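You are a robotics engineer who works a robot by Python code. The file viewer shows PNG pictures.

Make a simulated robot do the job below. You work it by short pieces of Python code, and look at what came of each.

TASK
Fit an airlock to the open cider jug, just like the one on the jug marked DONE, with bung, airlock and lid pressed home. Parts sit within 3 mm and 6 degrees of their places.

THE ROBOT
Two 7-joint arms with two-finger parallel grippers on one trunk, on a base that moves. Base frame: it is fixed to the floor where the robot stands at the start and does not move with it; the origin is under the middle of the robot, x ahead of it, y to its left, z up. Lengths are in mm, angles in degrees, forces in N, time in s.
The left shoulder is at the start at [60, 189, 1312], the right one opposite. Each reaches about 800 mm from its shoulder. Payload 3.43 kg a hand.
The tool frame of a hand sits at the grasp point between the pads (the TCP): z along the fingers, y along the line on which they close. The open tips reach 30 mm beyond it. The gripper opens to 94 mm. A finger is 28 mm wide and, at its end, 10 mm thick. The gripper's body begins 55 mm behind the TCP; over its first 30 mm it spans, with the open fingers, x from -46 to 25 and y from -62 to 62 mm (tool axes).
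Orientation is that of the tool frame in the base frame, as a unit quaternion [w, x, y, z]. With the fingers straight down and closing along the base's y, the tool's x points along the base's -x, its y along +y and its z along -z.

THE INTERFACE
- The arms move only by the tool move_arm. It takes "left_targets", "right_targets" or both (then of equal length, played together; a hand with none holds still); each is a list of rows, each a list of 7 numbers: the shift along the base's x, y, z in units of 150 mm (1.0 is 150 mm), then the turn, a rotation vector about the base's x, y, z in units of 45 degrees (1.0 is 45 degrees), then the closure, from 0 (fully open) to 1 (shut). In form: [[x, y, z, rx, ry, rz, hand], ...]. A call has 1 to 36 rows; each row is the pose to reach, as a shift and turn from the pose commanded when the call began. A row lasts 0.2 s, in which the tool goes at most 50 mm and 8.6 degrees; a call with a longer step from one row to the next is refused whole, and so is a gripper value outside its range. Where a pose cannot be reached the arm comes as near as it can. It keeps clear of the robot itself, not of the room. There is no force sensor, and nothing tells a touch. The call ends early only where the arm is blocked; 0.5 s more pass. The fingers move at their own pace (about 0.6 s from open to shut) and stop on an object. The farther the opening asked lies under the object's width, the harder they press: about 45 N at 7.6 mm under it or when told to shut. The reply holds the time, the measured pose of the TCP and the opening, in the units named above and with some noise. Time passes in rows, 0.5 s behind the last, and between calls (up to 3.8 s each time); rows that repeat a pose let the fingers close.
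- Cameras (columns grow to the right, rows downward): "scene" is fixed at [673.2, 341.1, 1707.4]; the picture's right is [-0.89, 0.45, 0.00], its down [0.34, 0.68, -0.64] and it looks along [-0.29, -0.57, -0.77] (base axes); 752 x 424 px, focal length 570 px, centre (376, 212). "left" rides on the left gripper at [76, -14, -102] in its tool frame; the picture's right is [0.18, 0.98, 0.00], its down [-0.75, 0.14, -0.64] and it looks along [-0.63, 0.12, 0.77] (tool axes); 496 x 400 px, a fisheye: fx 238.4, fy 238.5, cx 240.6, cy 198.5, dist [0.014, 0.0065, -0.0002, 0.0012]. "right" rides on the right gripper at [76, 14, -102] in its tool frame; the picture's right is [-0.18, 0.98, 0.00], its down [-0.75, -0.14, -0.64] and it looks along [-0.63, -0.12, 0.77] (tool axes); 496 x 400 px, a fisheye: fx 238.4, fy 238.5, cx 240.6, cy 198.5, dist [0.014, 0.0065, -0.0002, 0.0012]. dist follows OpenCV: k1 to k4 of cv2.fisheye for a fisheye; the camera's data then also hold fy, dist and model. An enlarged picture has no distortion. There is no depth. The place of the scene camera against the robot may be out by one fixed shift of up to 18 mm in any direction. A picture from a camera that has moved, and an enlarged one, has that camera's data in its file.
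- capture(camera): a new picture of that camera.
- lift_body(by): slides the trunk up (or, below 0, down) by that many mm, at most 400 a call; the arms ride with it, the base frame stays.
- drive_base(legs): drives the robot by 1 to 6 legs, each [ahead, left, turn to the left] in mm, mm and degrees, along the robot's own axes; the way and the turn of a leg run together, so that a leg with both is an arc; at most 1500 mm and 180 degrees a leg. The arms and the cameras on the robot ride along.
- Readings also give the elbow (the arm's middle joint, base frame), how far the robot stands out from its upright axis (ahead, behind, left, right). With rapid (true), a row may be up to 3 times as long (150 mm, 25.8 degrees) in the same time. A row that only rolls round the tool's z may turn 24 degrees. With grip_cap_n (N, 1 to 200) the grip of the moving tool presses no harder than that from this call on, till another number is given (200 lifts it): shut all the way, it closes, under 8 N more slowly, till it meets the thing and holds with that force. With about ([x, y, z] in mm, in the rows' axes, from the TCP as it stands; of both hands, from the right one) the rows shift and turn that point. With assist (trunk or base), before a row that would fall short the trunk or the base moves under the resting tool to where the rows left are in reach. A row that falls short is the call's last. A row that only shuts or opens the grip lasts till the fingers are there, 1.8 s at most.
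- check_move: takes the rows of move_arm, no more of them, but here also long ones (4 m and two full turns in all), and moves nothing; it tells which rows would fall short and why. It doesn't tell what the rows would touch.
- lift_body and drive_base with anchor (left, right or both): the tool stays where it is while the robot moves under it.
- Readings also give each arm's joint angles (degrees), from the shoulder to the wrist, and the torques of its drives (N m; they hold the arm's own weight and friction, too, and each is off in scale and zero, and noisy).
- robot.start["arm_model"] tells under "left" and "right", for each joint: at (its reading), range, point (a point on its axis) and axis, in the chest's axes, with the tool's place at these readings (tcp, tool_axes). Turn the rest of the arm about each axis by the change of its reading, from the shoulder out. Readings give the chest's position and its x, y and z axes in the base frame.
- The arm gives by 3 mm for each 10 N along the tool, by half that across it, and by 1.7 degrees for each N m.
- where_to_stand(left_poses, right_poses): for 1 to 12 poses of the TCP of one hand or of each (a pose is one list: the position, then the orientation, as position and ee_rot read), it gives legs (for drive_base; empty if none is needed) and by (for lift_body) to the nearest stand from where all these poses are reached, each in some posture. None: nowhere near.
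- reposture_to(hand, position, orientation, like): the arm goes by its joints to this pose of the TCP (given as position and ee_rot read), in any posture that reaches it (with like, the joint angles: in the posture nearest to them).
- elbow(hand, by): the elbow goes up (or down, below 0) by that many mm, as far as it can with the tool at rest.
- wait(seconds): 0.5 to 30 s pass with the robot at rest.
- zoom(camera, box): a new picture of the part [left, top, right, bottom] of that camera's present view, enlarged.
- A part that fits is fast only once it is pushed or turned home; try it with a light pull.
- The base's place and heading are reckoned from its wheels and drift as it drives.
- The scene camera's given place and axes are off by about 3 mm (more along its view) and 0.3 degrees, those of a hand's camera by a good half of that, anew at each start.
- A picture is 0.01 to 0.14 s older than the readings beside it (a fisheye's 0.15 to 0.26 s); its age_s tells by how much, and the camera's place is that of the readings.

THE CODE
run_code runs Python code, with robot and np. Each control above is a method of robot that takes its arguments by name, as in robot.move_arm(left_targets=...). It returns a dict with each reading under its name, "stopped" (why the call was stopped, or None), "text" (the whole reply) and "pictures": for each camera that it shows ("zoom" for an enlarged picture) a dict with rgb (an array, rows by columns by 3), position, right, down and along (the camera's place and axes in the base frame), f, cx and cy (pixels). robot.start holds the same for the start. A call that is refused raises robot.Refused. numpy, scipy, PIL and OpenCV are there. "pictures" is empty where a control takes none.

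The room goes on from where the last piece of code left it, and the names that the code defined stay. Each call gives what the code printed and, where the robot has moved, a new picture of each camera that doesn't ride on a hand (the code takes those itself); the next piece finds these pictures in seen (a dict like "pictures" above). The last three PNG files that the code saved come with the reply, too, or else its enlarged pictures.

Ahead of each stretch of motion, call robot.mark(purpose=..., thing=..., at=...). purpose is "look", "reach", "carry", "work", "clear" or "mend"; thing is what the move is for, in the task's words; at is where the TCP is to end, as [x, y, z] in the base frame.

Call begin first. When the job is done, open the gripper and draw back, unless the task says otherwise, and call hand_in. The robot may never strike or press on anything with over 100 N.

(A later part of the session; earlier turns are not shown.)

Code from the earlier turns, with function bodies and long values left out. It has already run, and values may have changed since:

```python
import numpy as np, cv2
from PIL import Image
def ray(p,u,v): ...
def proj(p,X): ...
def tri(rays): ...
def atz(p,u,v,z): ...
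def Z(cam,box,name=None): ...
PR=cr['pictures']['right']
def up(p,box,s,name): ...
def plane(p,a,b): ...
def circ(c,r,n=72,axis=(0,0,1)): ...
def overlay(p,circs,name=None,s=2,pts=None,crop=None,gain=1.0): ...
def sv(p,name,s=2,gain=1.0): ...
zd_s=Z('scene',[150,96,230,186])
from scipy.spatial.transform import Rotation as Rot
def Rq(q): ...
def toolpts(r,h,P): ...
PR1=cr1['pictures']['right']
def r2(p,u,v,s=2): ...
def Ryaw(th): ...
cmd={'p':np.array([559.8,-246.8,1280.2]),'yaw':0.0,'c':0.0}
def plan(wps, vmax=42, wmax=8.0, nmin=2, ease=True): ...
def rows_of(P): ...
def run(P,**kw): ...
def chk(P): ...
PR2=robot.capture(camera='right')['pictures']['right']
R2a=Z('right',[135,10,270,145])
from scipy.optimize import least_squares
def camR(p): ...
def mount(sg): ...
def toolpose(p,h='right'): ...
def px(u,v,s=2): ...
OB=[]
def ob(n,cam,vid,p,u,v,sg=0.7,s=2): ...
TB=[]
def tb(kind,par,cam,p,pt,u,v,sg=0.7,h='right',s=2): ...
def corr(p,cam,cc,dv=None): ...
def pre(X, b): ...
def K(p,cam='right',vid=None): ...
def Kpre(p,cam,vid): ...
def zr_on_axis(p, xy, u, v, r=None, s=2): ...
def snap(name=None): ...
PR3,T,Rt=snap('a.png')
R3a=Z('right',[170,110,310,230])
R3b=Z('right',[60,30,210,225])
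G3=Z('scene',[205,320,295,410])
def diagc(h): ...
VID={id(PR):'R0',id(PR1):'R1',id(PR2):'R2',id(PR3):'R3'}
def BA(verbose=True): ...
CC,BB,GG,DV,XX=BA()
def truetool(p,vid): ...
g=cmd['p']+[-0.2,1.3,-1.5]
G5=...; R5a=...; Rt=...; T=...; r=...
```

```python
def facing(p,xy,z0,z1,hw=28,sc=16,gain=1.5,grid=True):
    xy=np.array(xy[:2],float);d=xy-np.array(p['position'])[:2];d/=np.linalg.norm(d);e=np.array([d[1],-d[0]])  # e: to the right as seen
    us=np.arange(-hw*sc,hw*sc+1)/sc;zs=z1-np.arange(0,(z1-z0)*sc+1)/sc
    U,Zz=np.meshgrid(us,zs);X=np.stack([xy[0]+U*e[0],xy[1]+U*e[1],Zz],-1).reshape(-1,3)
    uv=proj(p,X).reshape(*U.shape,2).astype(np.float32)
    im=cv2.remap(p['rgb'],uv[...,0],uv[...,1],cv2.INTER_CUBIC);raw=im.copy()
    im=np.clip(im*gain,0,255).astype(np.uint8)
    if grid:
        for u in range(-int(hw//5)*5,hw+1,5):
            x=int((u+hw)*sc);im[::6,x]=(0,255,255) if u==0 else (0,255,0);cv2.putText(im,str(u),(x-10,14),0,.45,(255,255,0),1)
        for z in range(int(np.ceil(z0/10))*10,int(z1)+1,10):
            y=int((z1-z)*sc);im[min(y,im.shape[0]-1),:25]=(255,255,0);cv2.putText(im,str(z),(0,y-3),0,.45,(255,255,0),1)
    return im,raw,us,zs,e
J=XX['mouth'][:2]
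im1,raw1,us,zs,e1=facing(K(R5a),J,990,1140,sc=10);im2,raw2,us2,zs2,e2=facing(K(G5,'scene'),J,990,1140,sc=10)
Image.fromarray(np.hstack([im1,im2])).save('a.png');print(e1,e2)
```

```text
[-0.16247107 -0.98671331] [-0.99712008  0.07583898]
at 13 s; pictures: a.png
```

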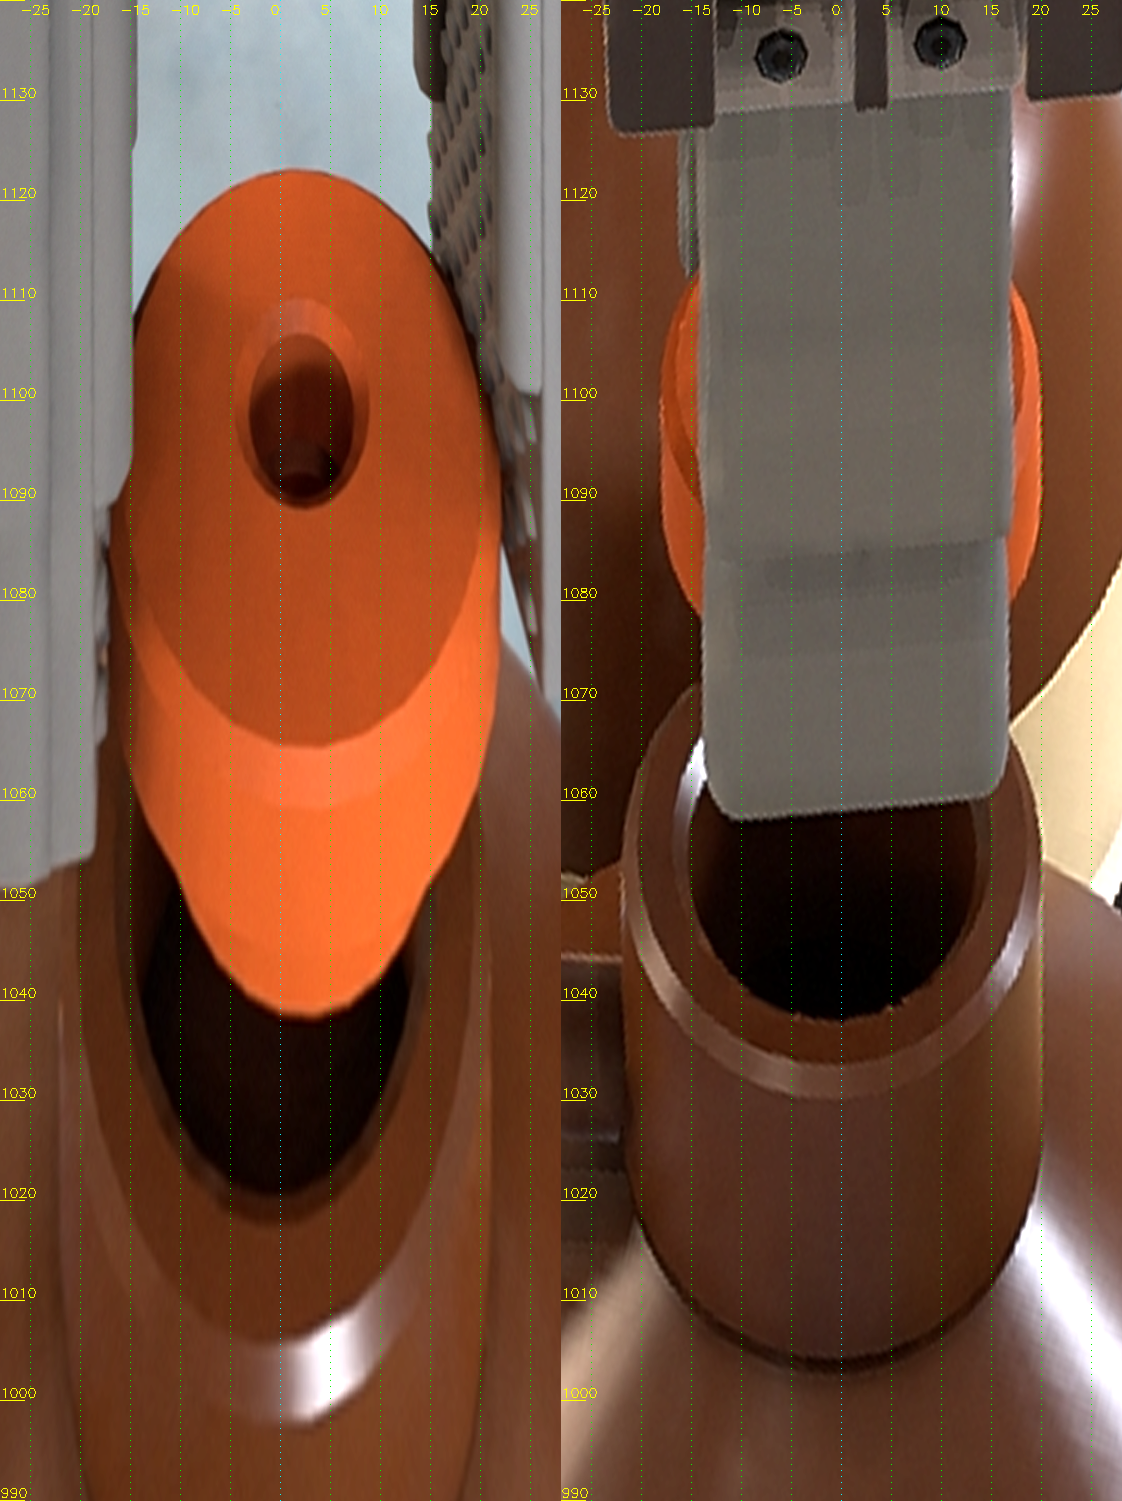

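```python
robot.mark(purpose='carry',thing='bung',at=[631.5,-228,1094])
c0=cmd['p']+[2.1,2.5,0]
P=np.array([[*(c0+[0,0,dz]),0,1] for dz in(-4,-9,-15,-21,-25)])
r=run(P)
PR6,T,Rt=snap()
R6a=Z('right',[170,90,310,230]);G6=Z('scene',[185,175,275,265])
im1,*_=facing(K(R6a),J,990,1110,sc=10);im2,*_=facing(K(G6,'scene'),J,990,1110,sc=10)
Image.fromarray(np.hstack([im1,im2])).save('a.png');sv(R6a,'b.png',2,1.5)
```

```text
t 14.3 stopped None rows 5 
 cmd [ 633.8 -225.9 1092.4] 0.0 meas [632.4, -226.8, 1093.6] d [-1.4 -0.9  1.2] rot err [-0.23  0.46 -0.23] w 36.5 
 q [5.3, 33.3, 18.4, 98.1, -0.6, 30.6, -4.6] tau [-2.89, -13.12, -8.93, -4.03, 0.69, -0.6, 0.03] chest [176.4, -2.1, 1311.6]
 cam-derived TCP [ 632.6 -227.4 1092.3] minus cmd [-1.2 -1.5 -0.1] rot [-0.28  0.36 -0.12]
at 14 s; pictures: scene, a.png, b.png
```

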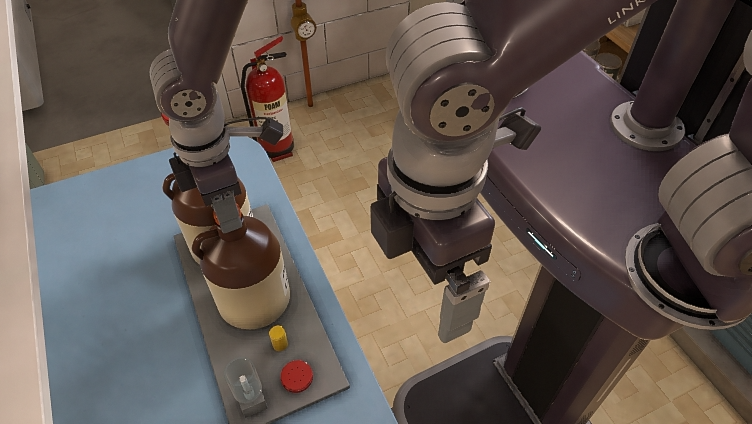

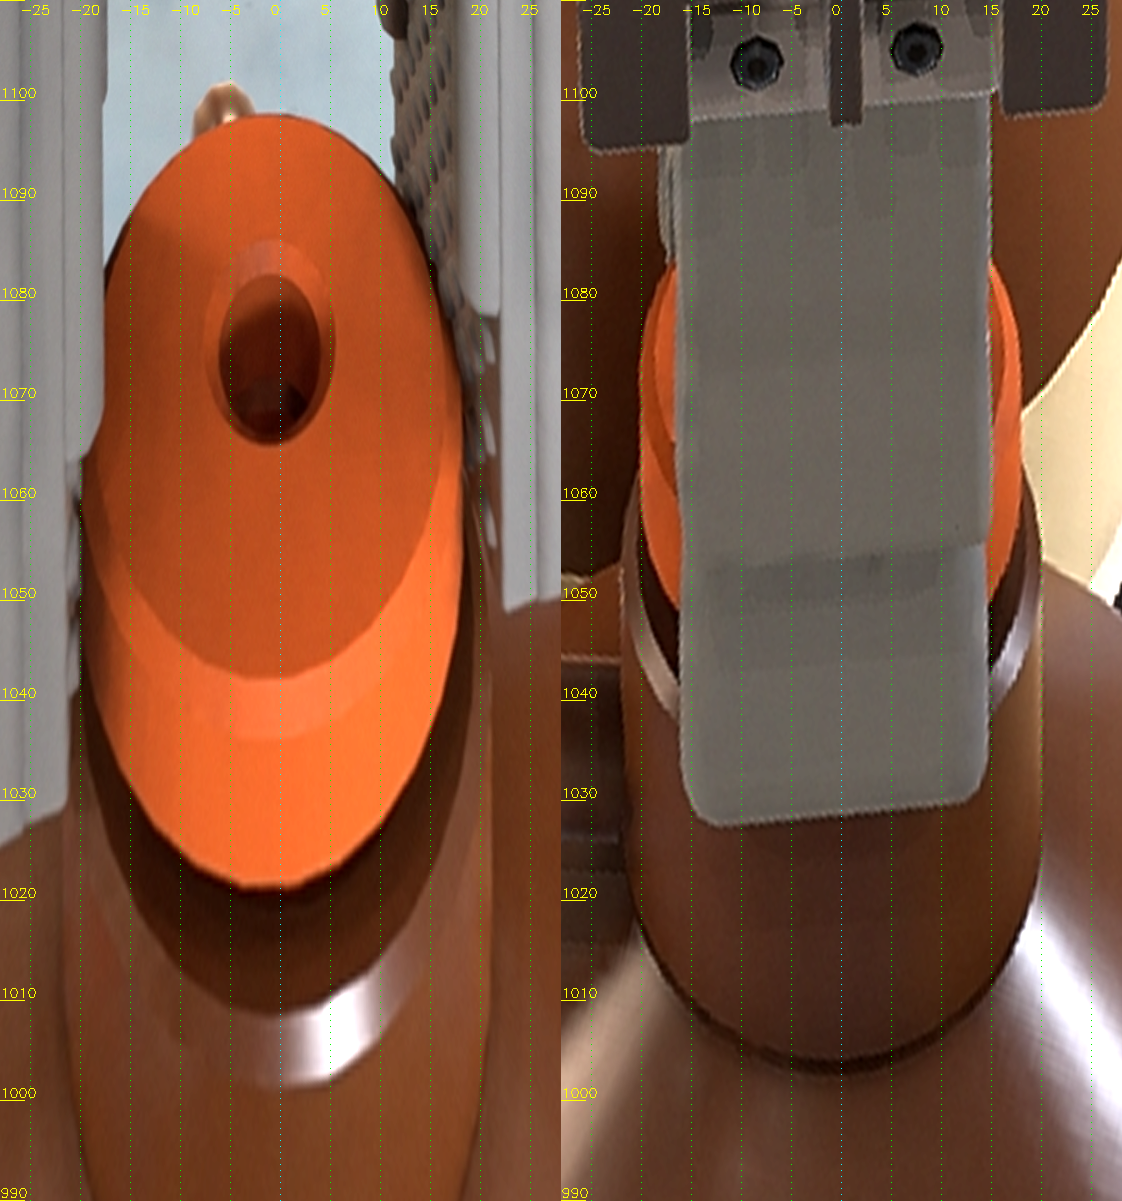

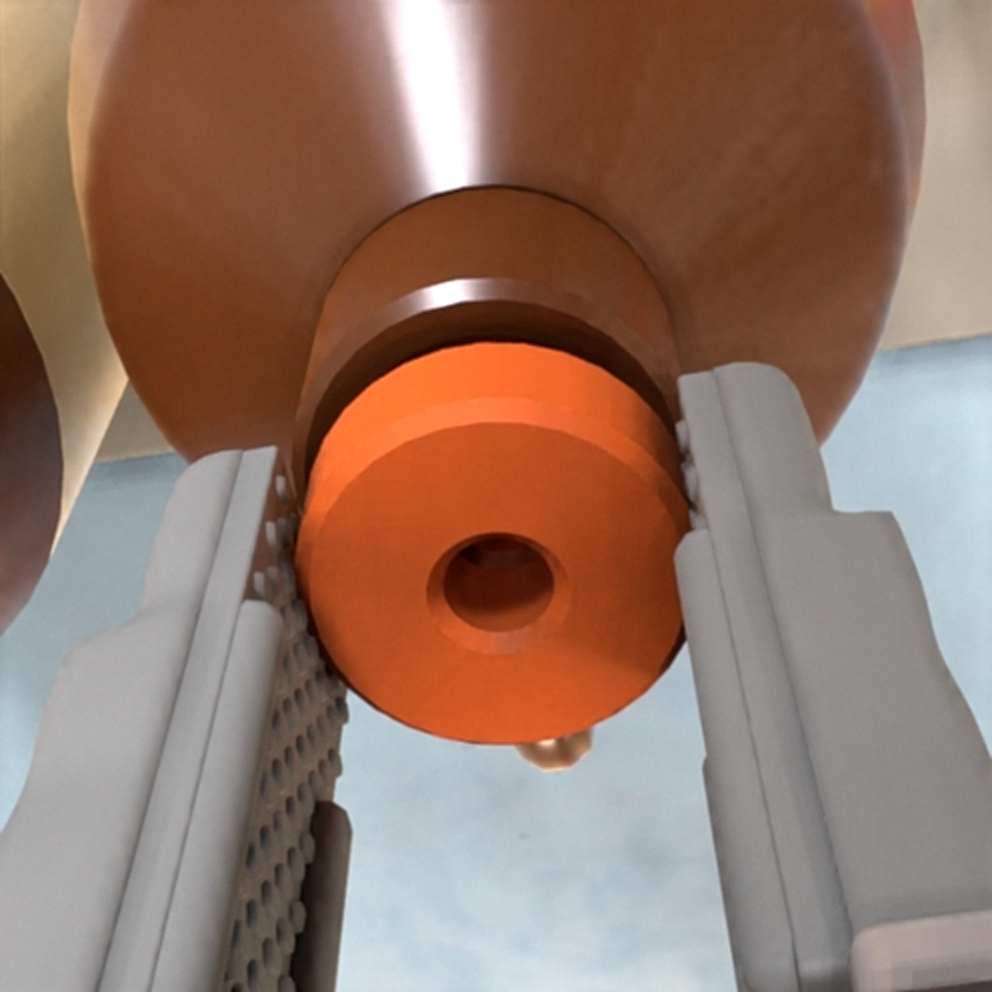

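```python
robot.mark(purpose='work',thing='bung',at=[631.5,-227.8,1087])
c0=cmd['p']+[-0.5,-0.7,0]
P=np.array([[*(c0+[0,0,dz]),0,1] for dz in(-4,-8,-12,-16,-16)])
r=run(P)
PR7,T,Rt=snap()
R7a=Z('right',[170,90,310,230]);G7=Z('scene',[185,175,275,265])
im1,*_=facing(K(R7a),J,990,1110,sc=10);im2,*_=facing(K(G7,'scene'),J,990,1110,sc=10)
Image.fromarray(np.hstack([im1,im2])).save('a.png');sv(R7a,'b.png',2,1.5)
```

```text
t 15.5 stopped None rows 5 
 cmd [ 633.3 -226.6 1076.4] 0.0 meas [631.0, -227.3, 1088.0] d [-2.3 -0.7 11.6] rot err [-0.34  0.11 -0.11] w 36.5 
 q [5.4, 34.5, 18.6, 97.3, -0.7, 29.8, -4.8] tau [-2.38, -4.09, -1.88, 0.1, 0.56, -0.8, 0.08] chest [174.8, -0.6, 1312.0]
 cam-derived TCP [ 630.9 -227.5 1087.3] minus cmd [-2.4 -0.9 10.9] rot [-0.35  0.09 -0.17]
at 15 s; pictures: scene, a.png, b.png
```

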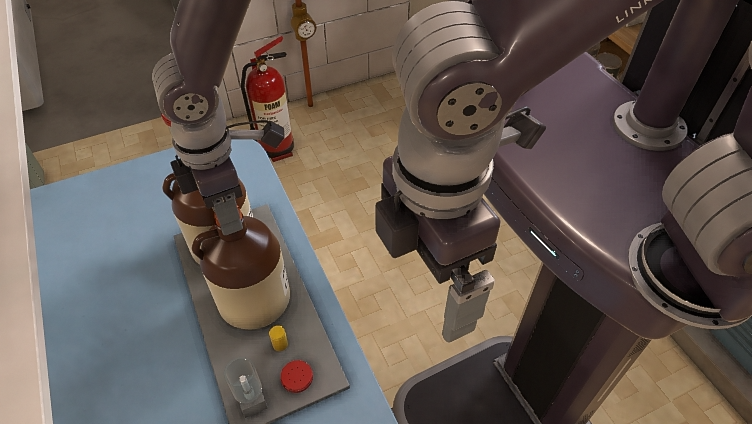

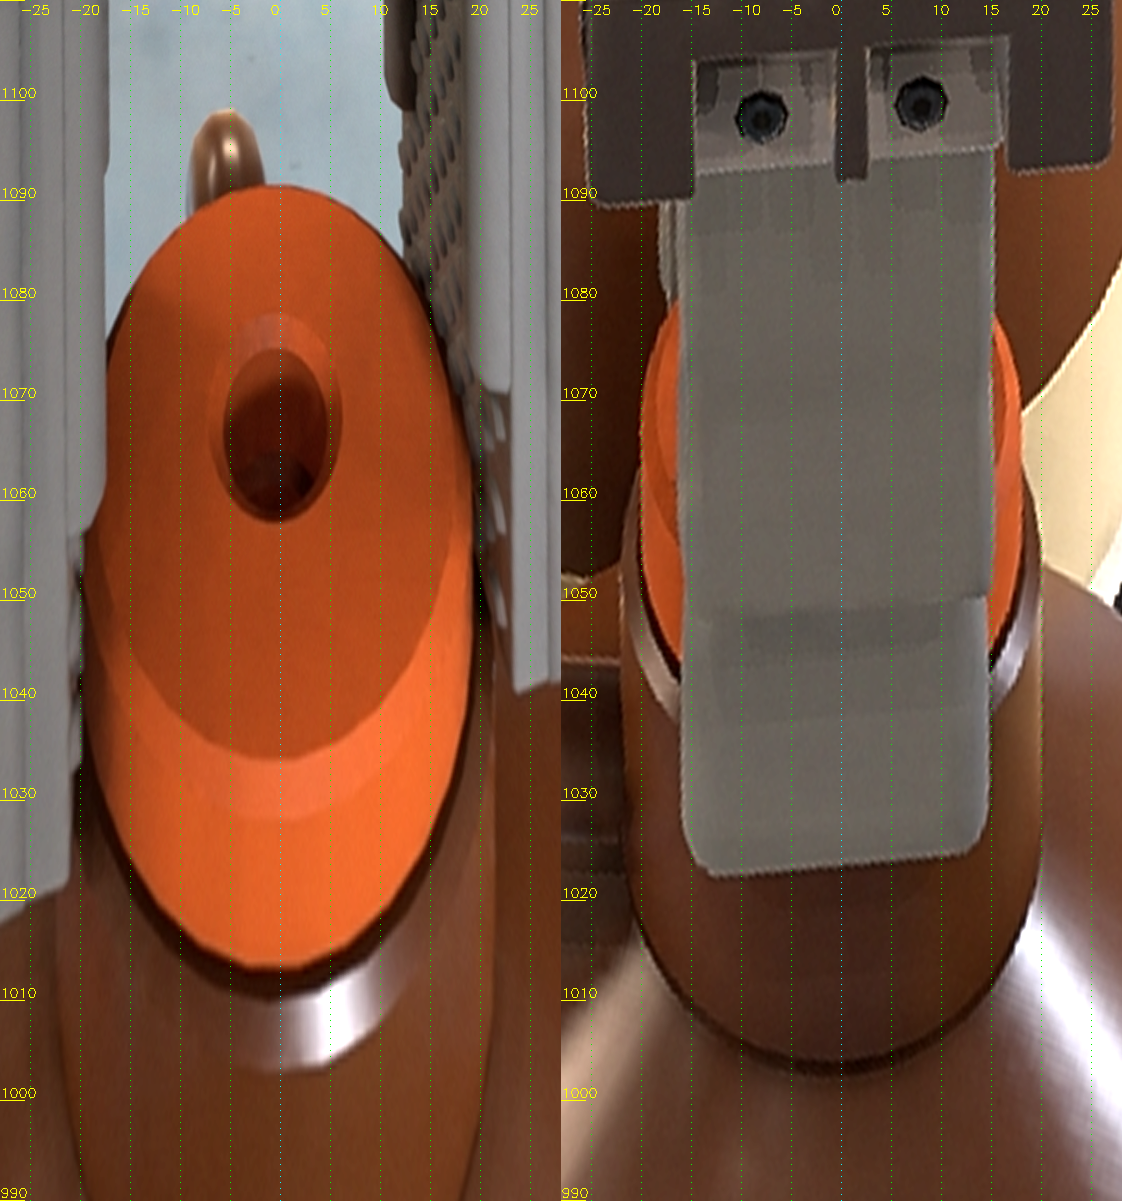

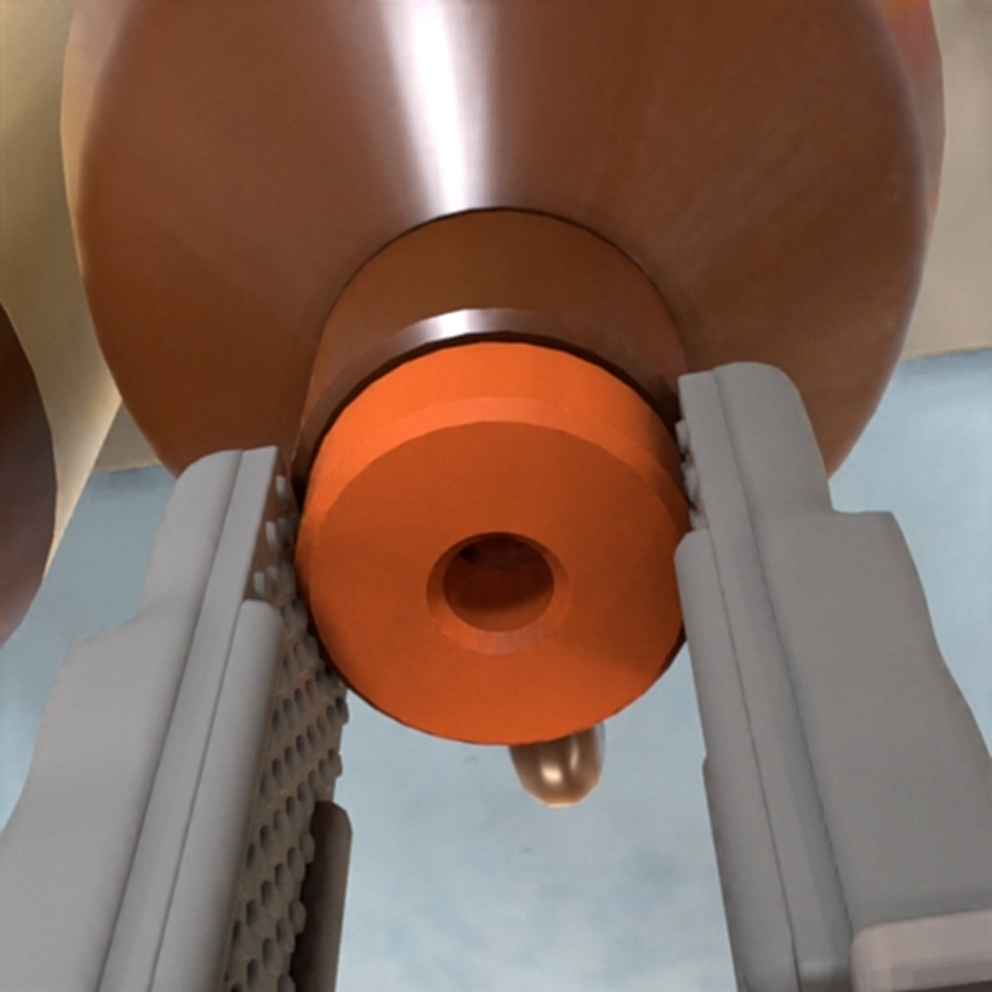

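```python
D=XX['dlid'][:2]
Rd=Z('right',[40,140,150,250])
imA,*_=facing(K(zd_s,'scene'),D,1015,1090,sc=12);imB,*_=facing(K(G7,'scene'),J,1015,1090,sc=12)
Image.fromarray(np.hstack([imA,imB])).save('a.png')
imA,*_=facing(K(Rd),D,1015,1090,sc=12);imB,*_=facing(K(R7a),J,995,1070,sc=12)
Image.fromarray(np.hstack([imA,imB])).save('b.png')
Lq=Z('left',[25,110,80,165]);sv(Lq,'c.png',2,1.4)
```

```text
at 15 s; pictures: a.png, b.png, c.png
```

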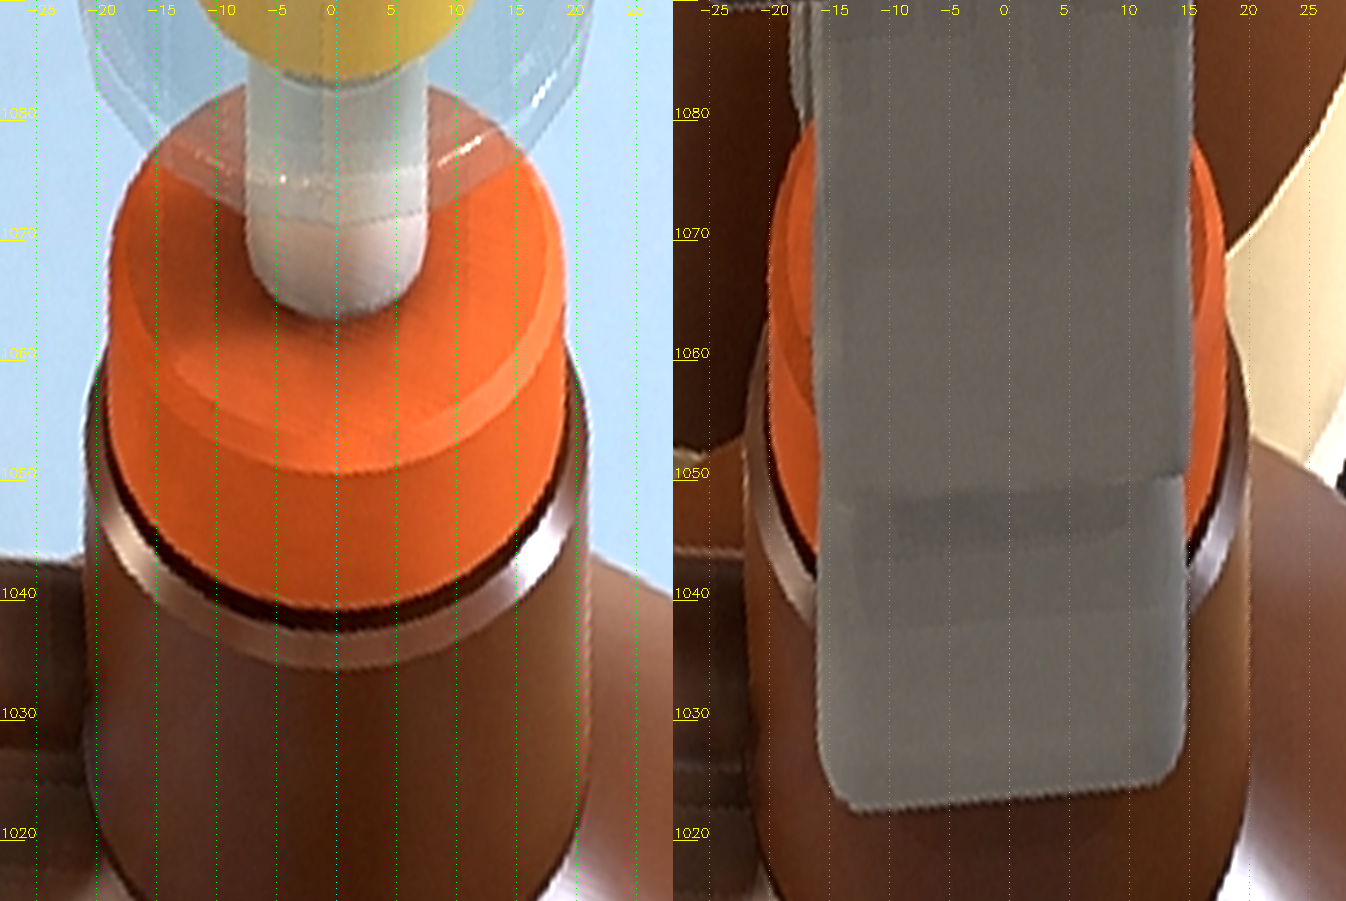

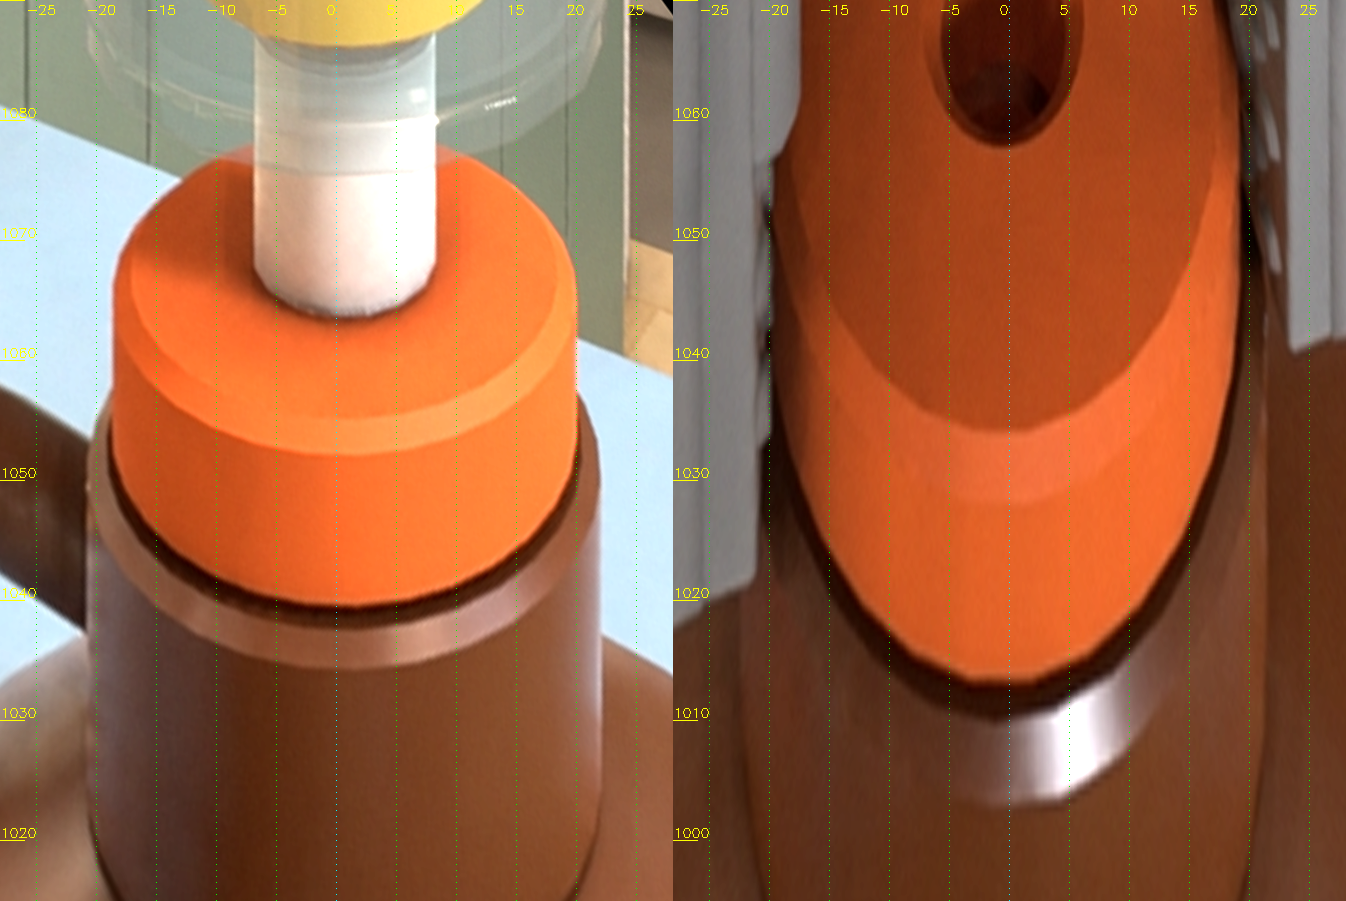

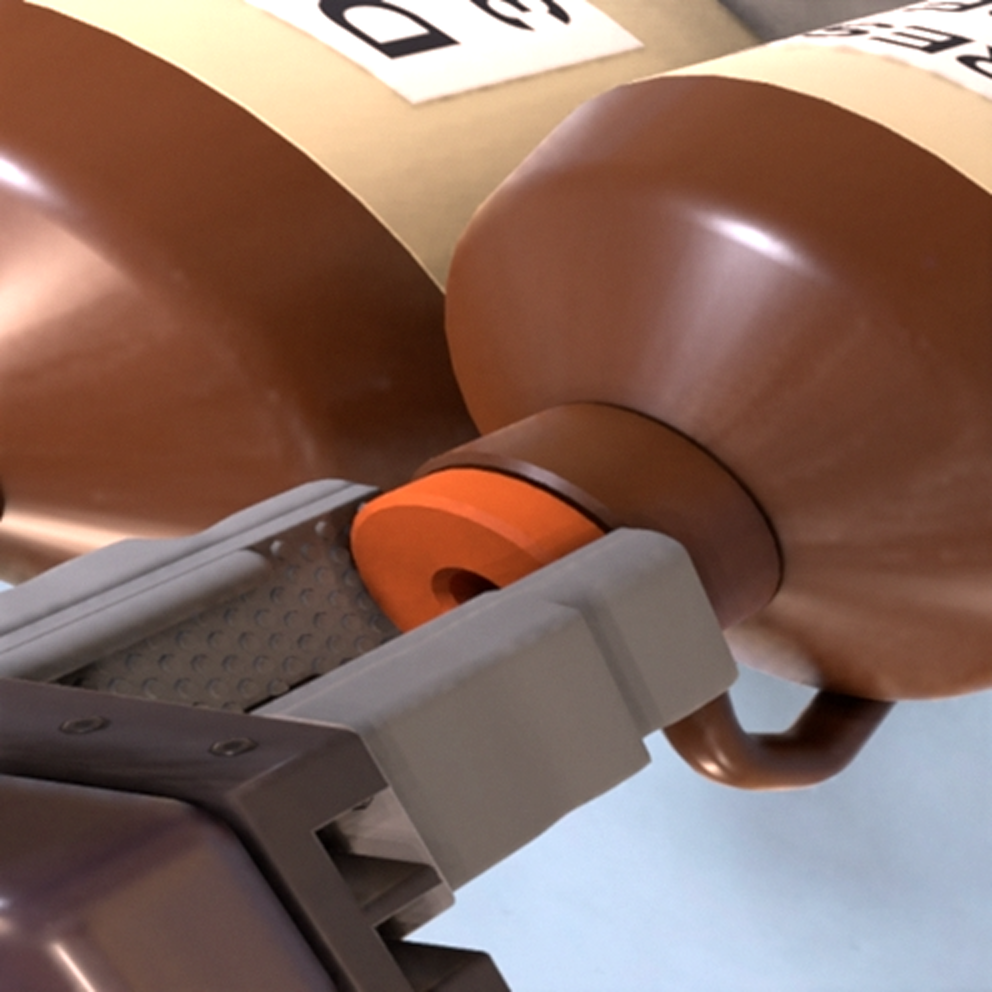

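```python
robot.mark(purpose='work',thing='bung',at=[631,-227.6,1088])
c0=np.array([632.8,-227.0,0])
P=np.array([[*(c0+[0,0,z]),0,1] for z in(1083,1087.5,1089.7)])
r=run(P)
PR8,T,Rt=snap()
R8a=Z('right',[170,90,310,230]);G8=Z('scene',[185,175,275,265])
im1,*_=facing(K(R8a),J,995,1090,sc=10);im2,*_=facing(K(G8,'scene'),J,995,1090,sc=10)
Image.fromarray(np.hstack([im1,im2])).save('a.png');sv(R8a,'b.png',2,1.5)
```

```text
t 16.2 stopped None rows 3 
 cmd [ 632.8 -227.  1089.7] 0.0 meas [631.0, -227.4, 1088.1] d [-1.8 -0.4 -1.6] rot err [-0.23  0.11 -0.11] w 36.5 
 q [5.5, 33.4, 19.0, 98.4, -0.5, 29.3, -4.9] tau [-0.61, -17.47, -10.17, -3.29, 0.11, 0.42, 0.0] chest [177.0, -1.8, 1310.7]
 cam-derived TCP [ 630.8 -227.7 1087.3] minus cmd [-2.  -0.7 -2.4] rot [-0.26  0.12 -0.15]
at 16 s; pictures: scene, a.png, b.png
```

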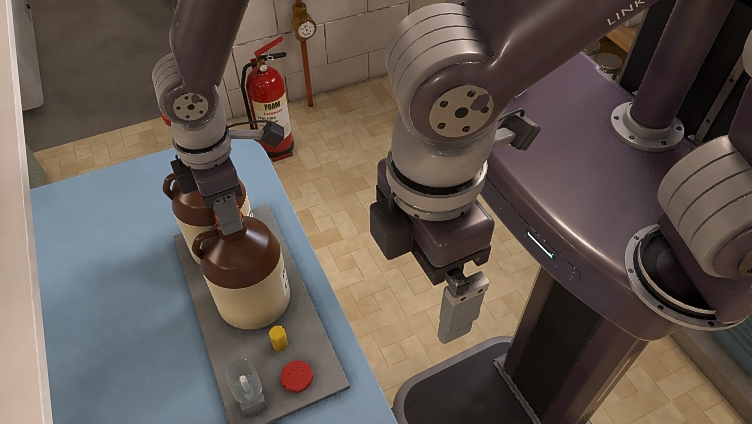

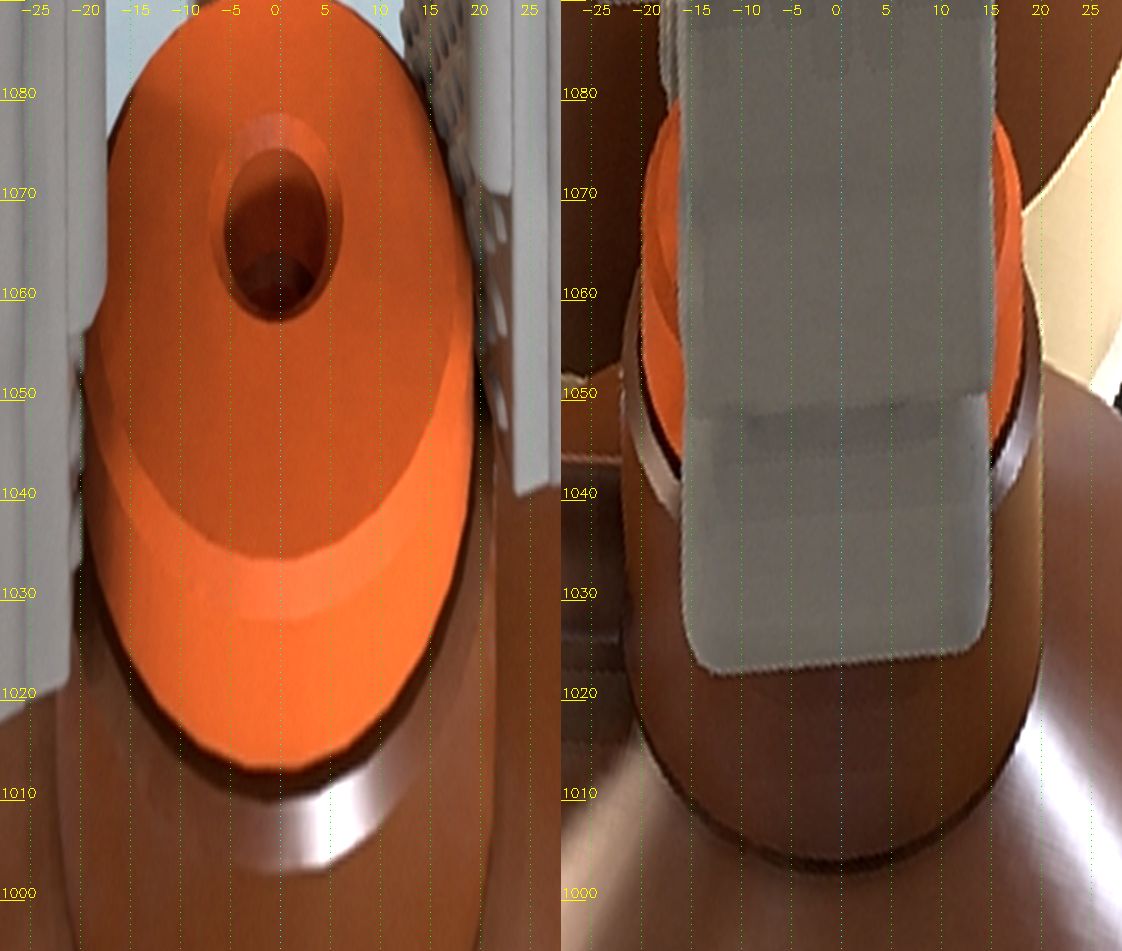

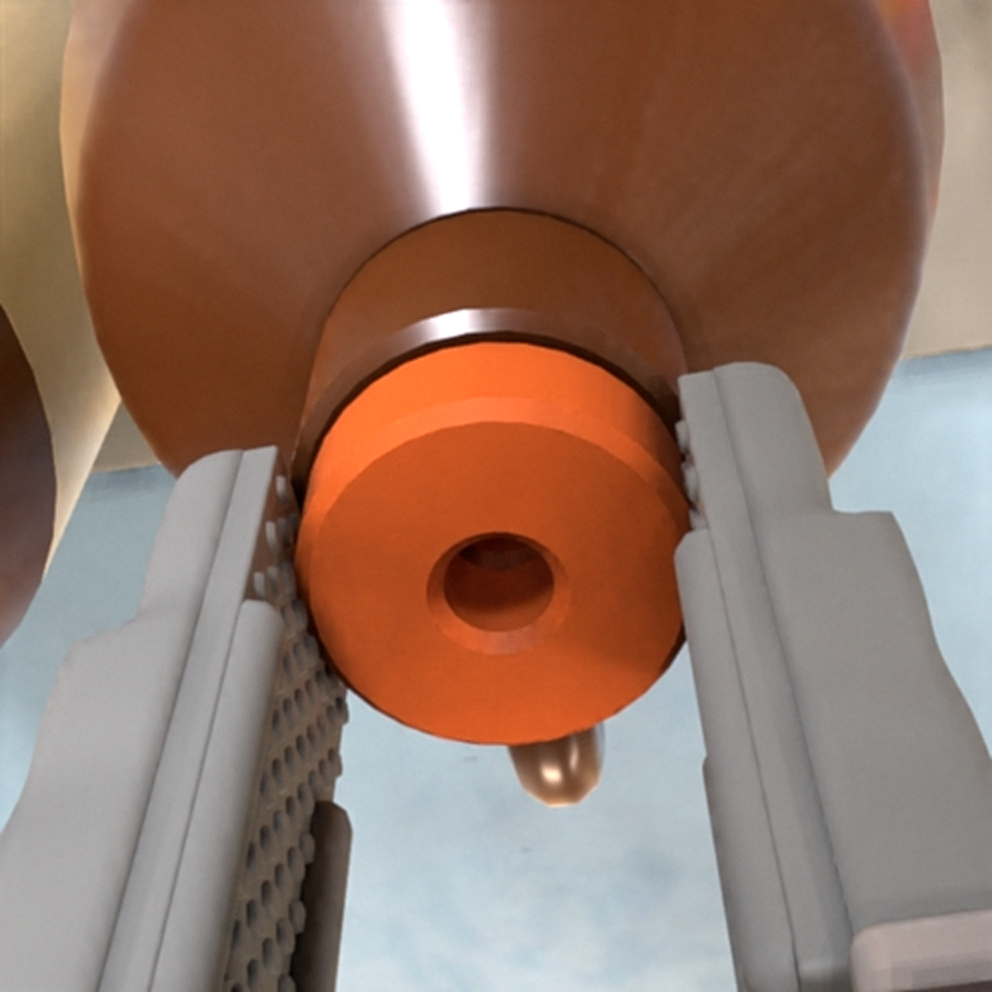

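```python
robot.mark(purpose='clear',thing='bung',at=[631,-227.6,1112])
r=run(np.array([[632.5,-227.2,1086.5,0,0.62],[632.5,-227.2,1086.5,0,0.27]]))
robot.mark(purpose='reach',thing='airlock',at=[693.2,-53,930])
o=np.array([1.4,0.4,-1.4])
wp=[(631,-227.4,1110),(655,-165,1118),(688,-68,1050),(693.2,-53,985),(693.2,-53,930)]
P=plan([(*(np.array(w)+o),0,0.27) for w in wp],vmax=40);print(P.round(0)[:,:3].tolist())
r=run(P)
PR9,T,Rt=snap('a.png')
R9a=Z('right',[165,70,325,240]);G9=Z('scene',[195,330,289,424])
A=XX['tube'][:2]
im1,*_=facing(K(R9a),A,810,990,sc=8,hw=42);im2,*_=facing(K(G9,'scene'),A,810,990,sc=8,hw=42)
Image.fromarray(np.hstack([im1,im2])).save('b.png');sv(R9a,'c.png',2,1.5)
```

```text
t 17.3 stopped None rows 2 
 cmd [ 632.5 -227.2 1086.5] 0.0 meas [631.4, -227.5, 1086.9] d [-1.1 -0.3  0.4] rot err [-0.11  0.   -0.11] w 68.7 
 q [5.4, 33.4, 19.1, 98.5, -0.2, 29.1, -5.1] tau [-0.49, -14.49, -8.57, -2.89, 0.01, -0.07, 0.03] chest [176.2, -0.5, 1312.0]
[[632.0, -227.0, 1101.0], [637.0, -215.0, 1113.0], [653.0, -175.0, 1116.0], [664.0, -142.0, 1112.0], [676.0, -109.0, 1095.0], [685.0, -81.0, 1069.0], [690.0, -65.0, 1043.0], [694.0, -55.0, 1009.0], [695.0, -53.0, 973.0], [695.0, -53.0, 940.0], [695.0, -53.0, 929.0]]
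t 19.9 stopped None rows 11 
 cmd [694.6 -52.6 928.6] 0.0 meas [691.1, -51.7, 929.3] d [-3.5  0.9  0.7] rot err [-0.11  0.11 -0.11] w 68.7 
 q [-16.8, 68.5, 15.5, 65.7, -0.2, 30.4, 17.0] tau [-0.58, -17.72, -9.13, -3.24, 0.01, -0.09, 0.04] chest [177.7, 0.1, 1311.4]
 cam-derived TCP [691.2 -51.  928.1] minus cmd [-3.4  1.6 -0.5] rot [-0.2   0.11 -0.06]
at 20 s; pictures: scene, a.png, b.png, c.png
```

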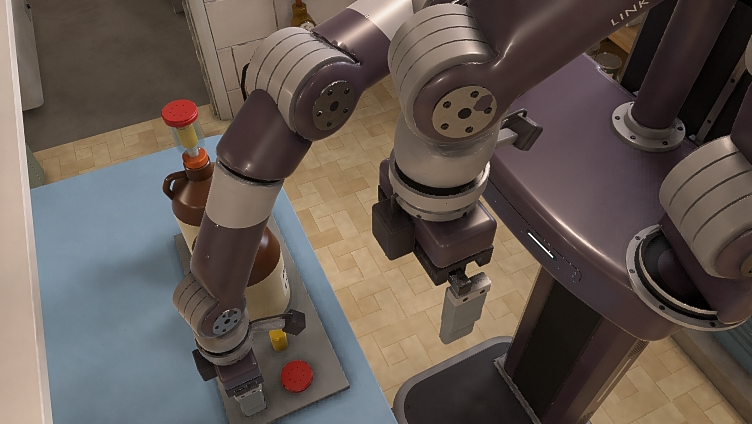

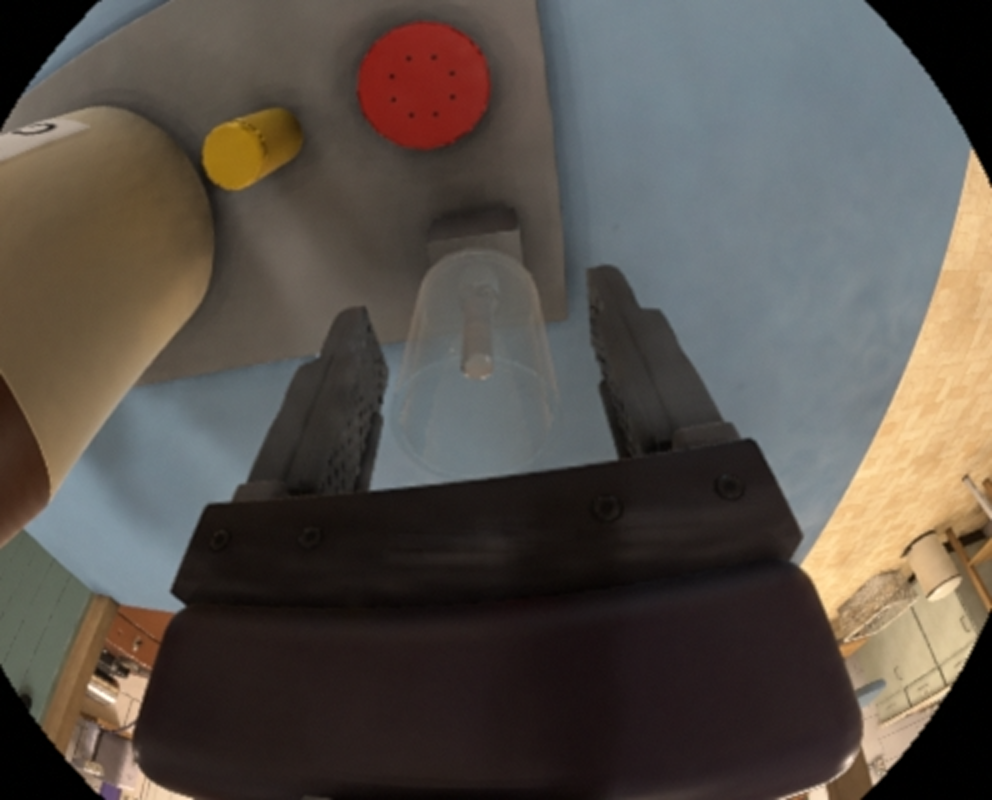

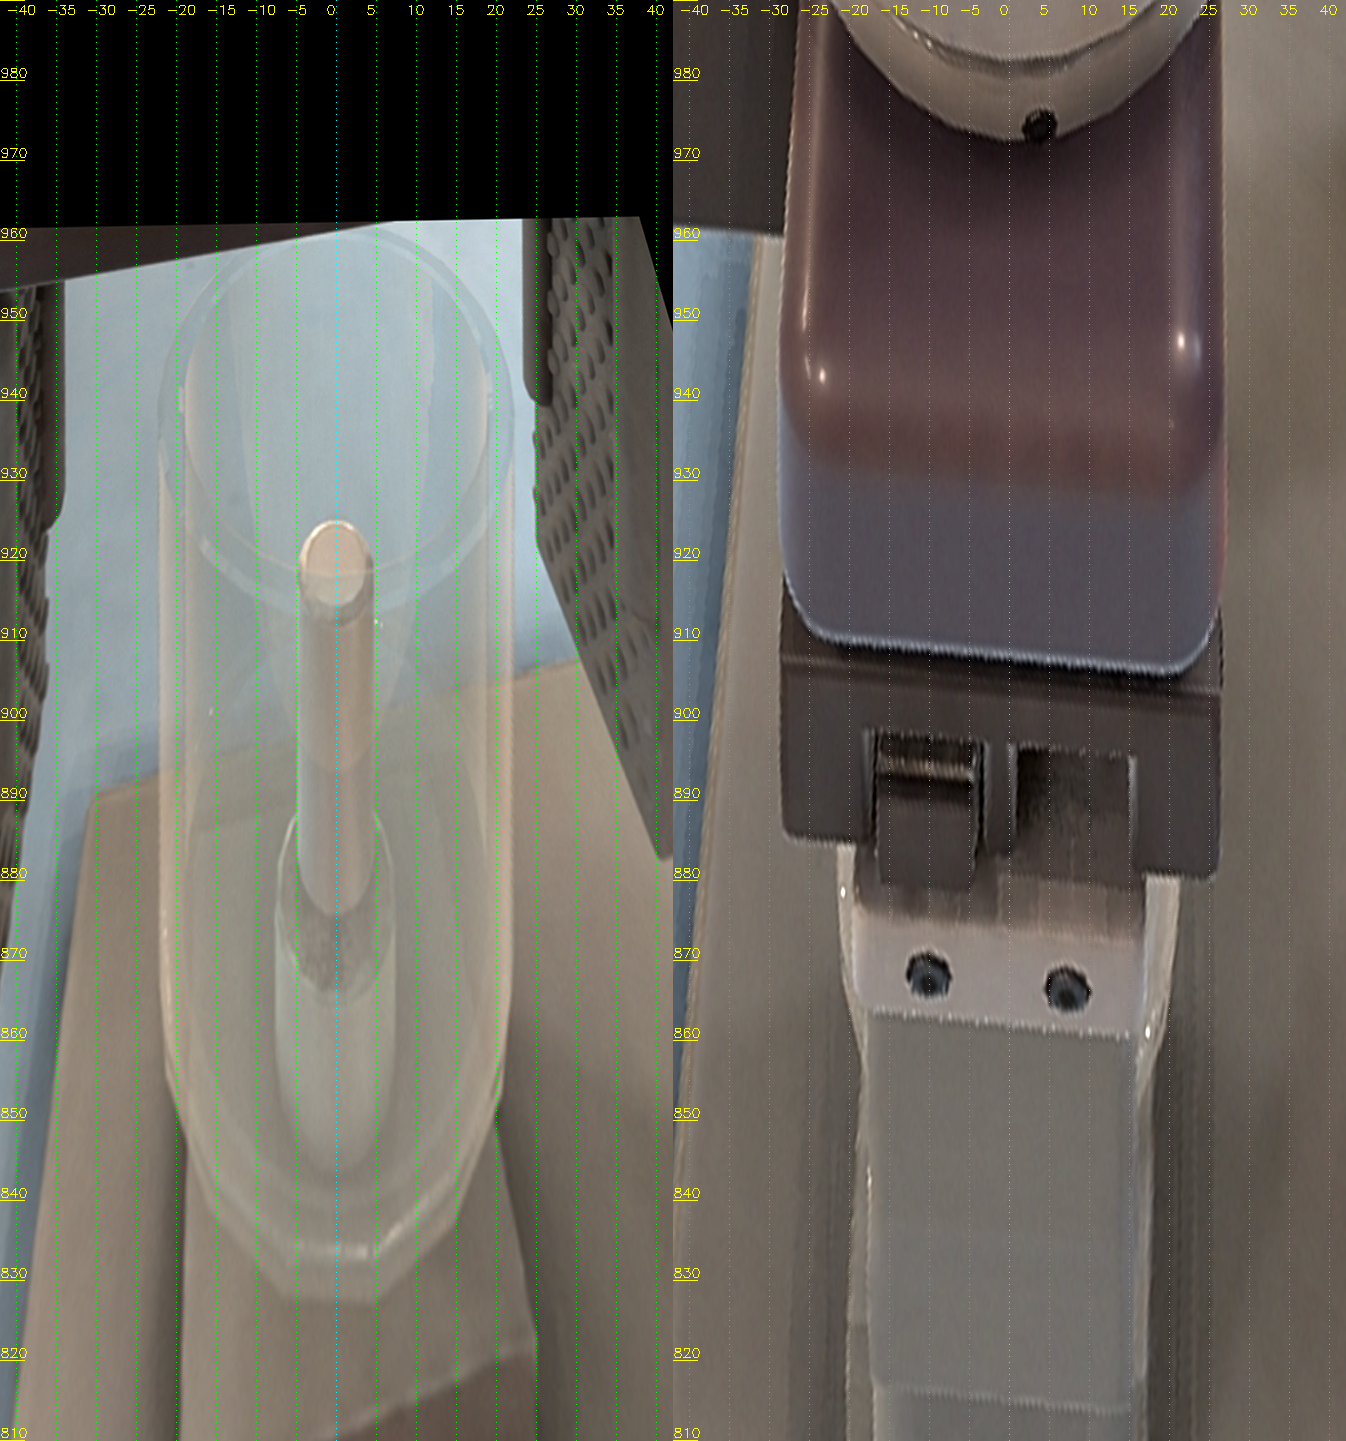

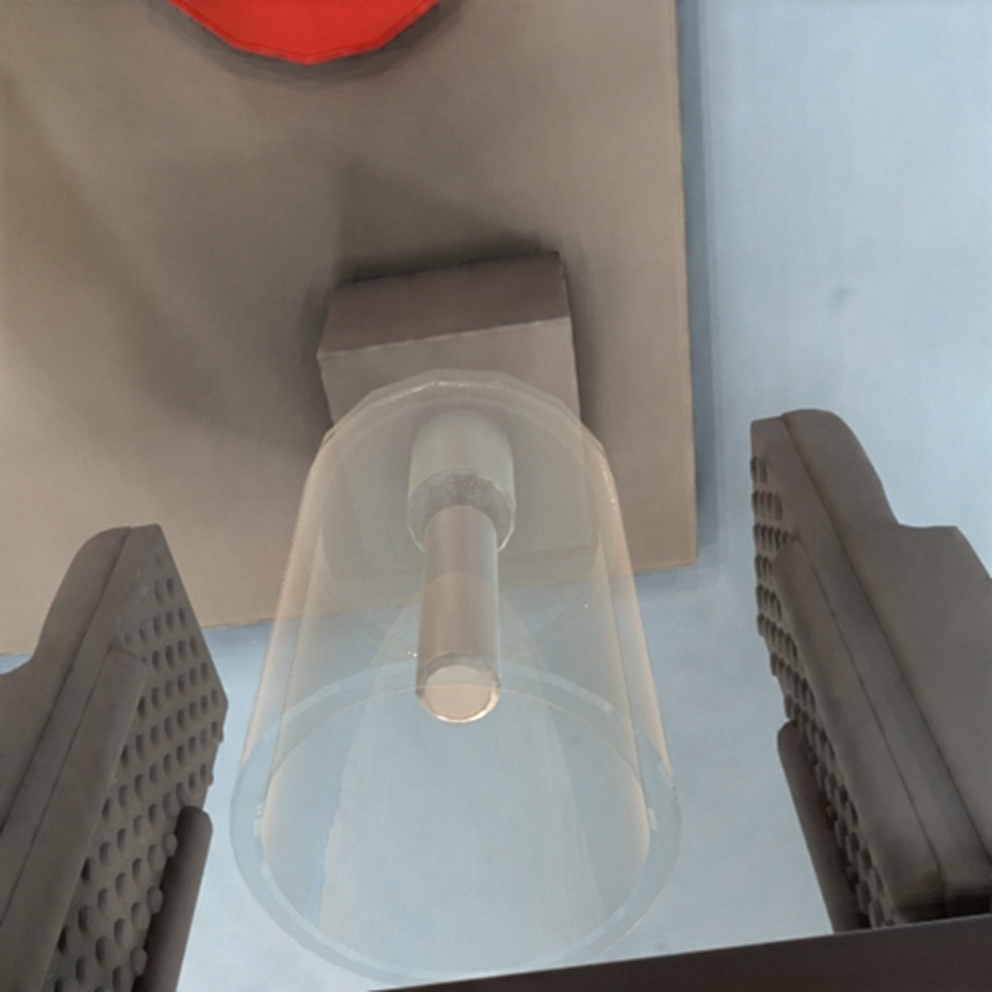

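```python
robot.mark(purpose='reach',thing='airlock',at=[693.1,-52.8,928])
g=cmd['p']+[1.7,-1.7,0]
r=run(np.array([[*g,0,0.36],[*g,0,1.0]]))
PR10,T10,Rt10=snap()
R10a=Z('right',[165,70,325,240])
if 39<r['right_gripper_width']<47:
    robot.mark(purpose='carry',thing='airlock',at=[631,-227.7,1180])
    o=np.array([1.6,1.0,-1.2])
    P=plan([(*(g+[0,0,25]),0,1),(*(g+[0,0,60]),0,1),(*(np.array([680,-90,1120])+o),0,1),(*(np.array([650,-175,1186])+o),0,1),(*(np.array([630.8,-227.7,1181])+o),0,1)],vmax=38)
    print(P.round(0)[:,:3].tolist())
    r=run(P)
    PR11,T,Rt=snap('a.png')
    R11a=Z('right',[175,70,305,220]);G11=Z('scene',[175,135,275,235])
    im1,*_=facing(K(R11a),J,1020,1200,sc=8,hw=30);im2,*_=facing(K(G11,'scene'),J,1020,1200,sc=8,hw=30)
    Image.fromarray(np.hstack([im1,im2])).save('b.png');sv(R11a,'c.png',2,1.5)
```

```text
t 20.8 stopped None rows 2 
 cmd [696.3 -54.3 928.6] 0.0 meas [693.9, -52.7, 928.7] d [-2.4  1.6  0.1] rot err [-0.11  0.34 -0.11] w 42.0 
 q [-16.5, 69.0, 15.2, 65.1, -0.1, 31.1, 16.7] tau [-0.55, -18.24, -9.19, -3.07, 0.03, -0.1, 0.03] chest [178.0, 0.1, 1311.4]
 cam-derived TCP [693.6 -52.9 928.7] minus cmd [-2.7  1.4  0.1] rot [-0.15  0.21 -0.13]
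[[696.0, -54.0, 941.0], [696.0, -54.0, 977.0], [696.0, -56.0, 1015.0], [692.0, -64.0, 1055.0], [687.0, -77.0, 1092.0], [681.0, -91.0, 1123.0], [672.0, -115.0, 1153.0], [661.0, -148.0, 1177.0], [649.0, -181.0, 1185.0], [637.0, -214.0, 1182.0], [632.0, -227.0, 1180.0]]
t 23.6 stopped None rows 11 
 cmd [ 632.4 -226.7 1179.8] 0.0 meas [629.8, -224.5, 1181.7] d [-2.6  2.2  1.9] rot err [ 0.    0.11 -0.11] w 42.0 
 q [5.2, 25.3, 10.0, 102.6, 0.0, 42.1, -5.1] tau [-0.76, -12.62, -8.83, -4.26, -0.06, 0.03, 0.06] chest [177.2, -0.7, 1312.1]
 cam-derived TCP [ 630.2 -224.2 1180.9] minus cmd [-2.2  2.5  1.1] rot [-0.05 -0.09 -0.08]
at 24 s; pictures: scene, a.png, b.png, c.png
```

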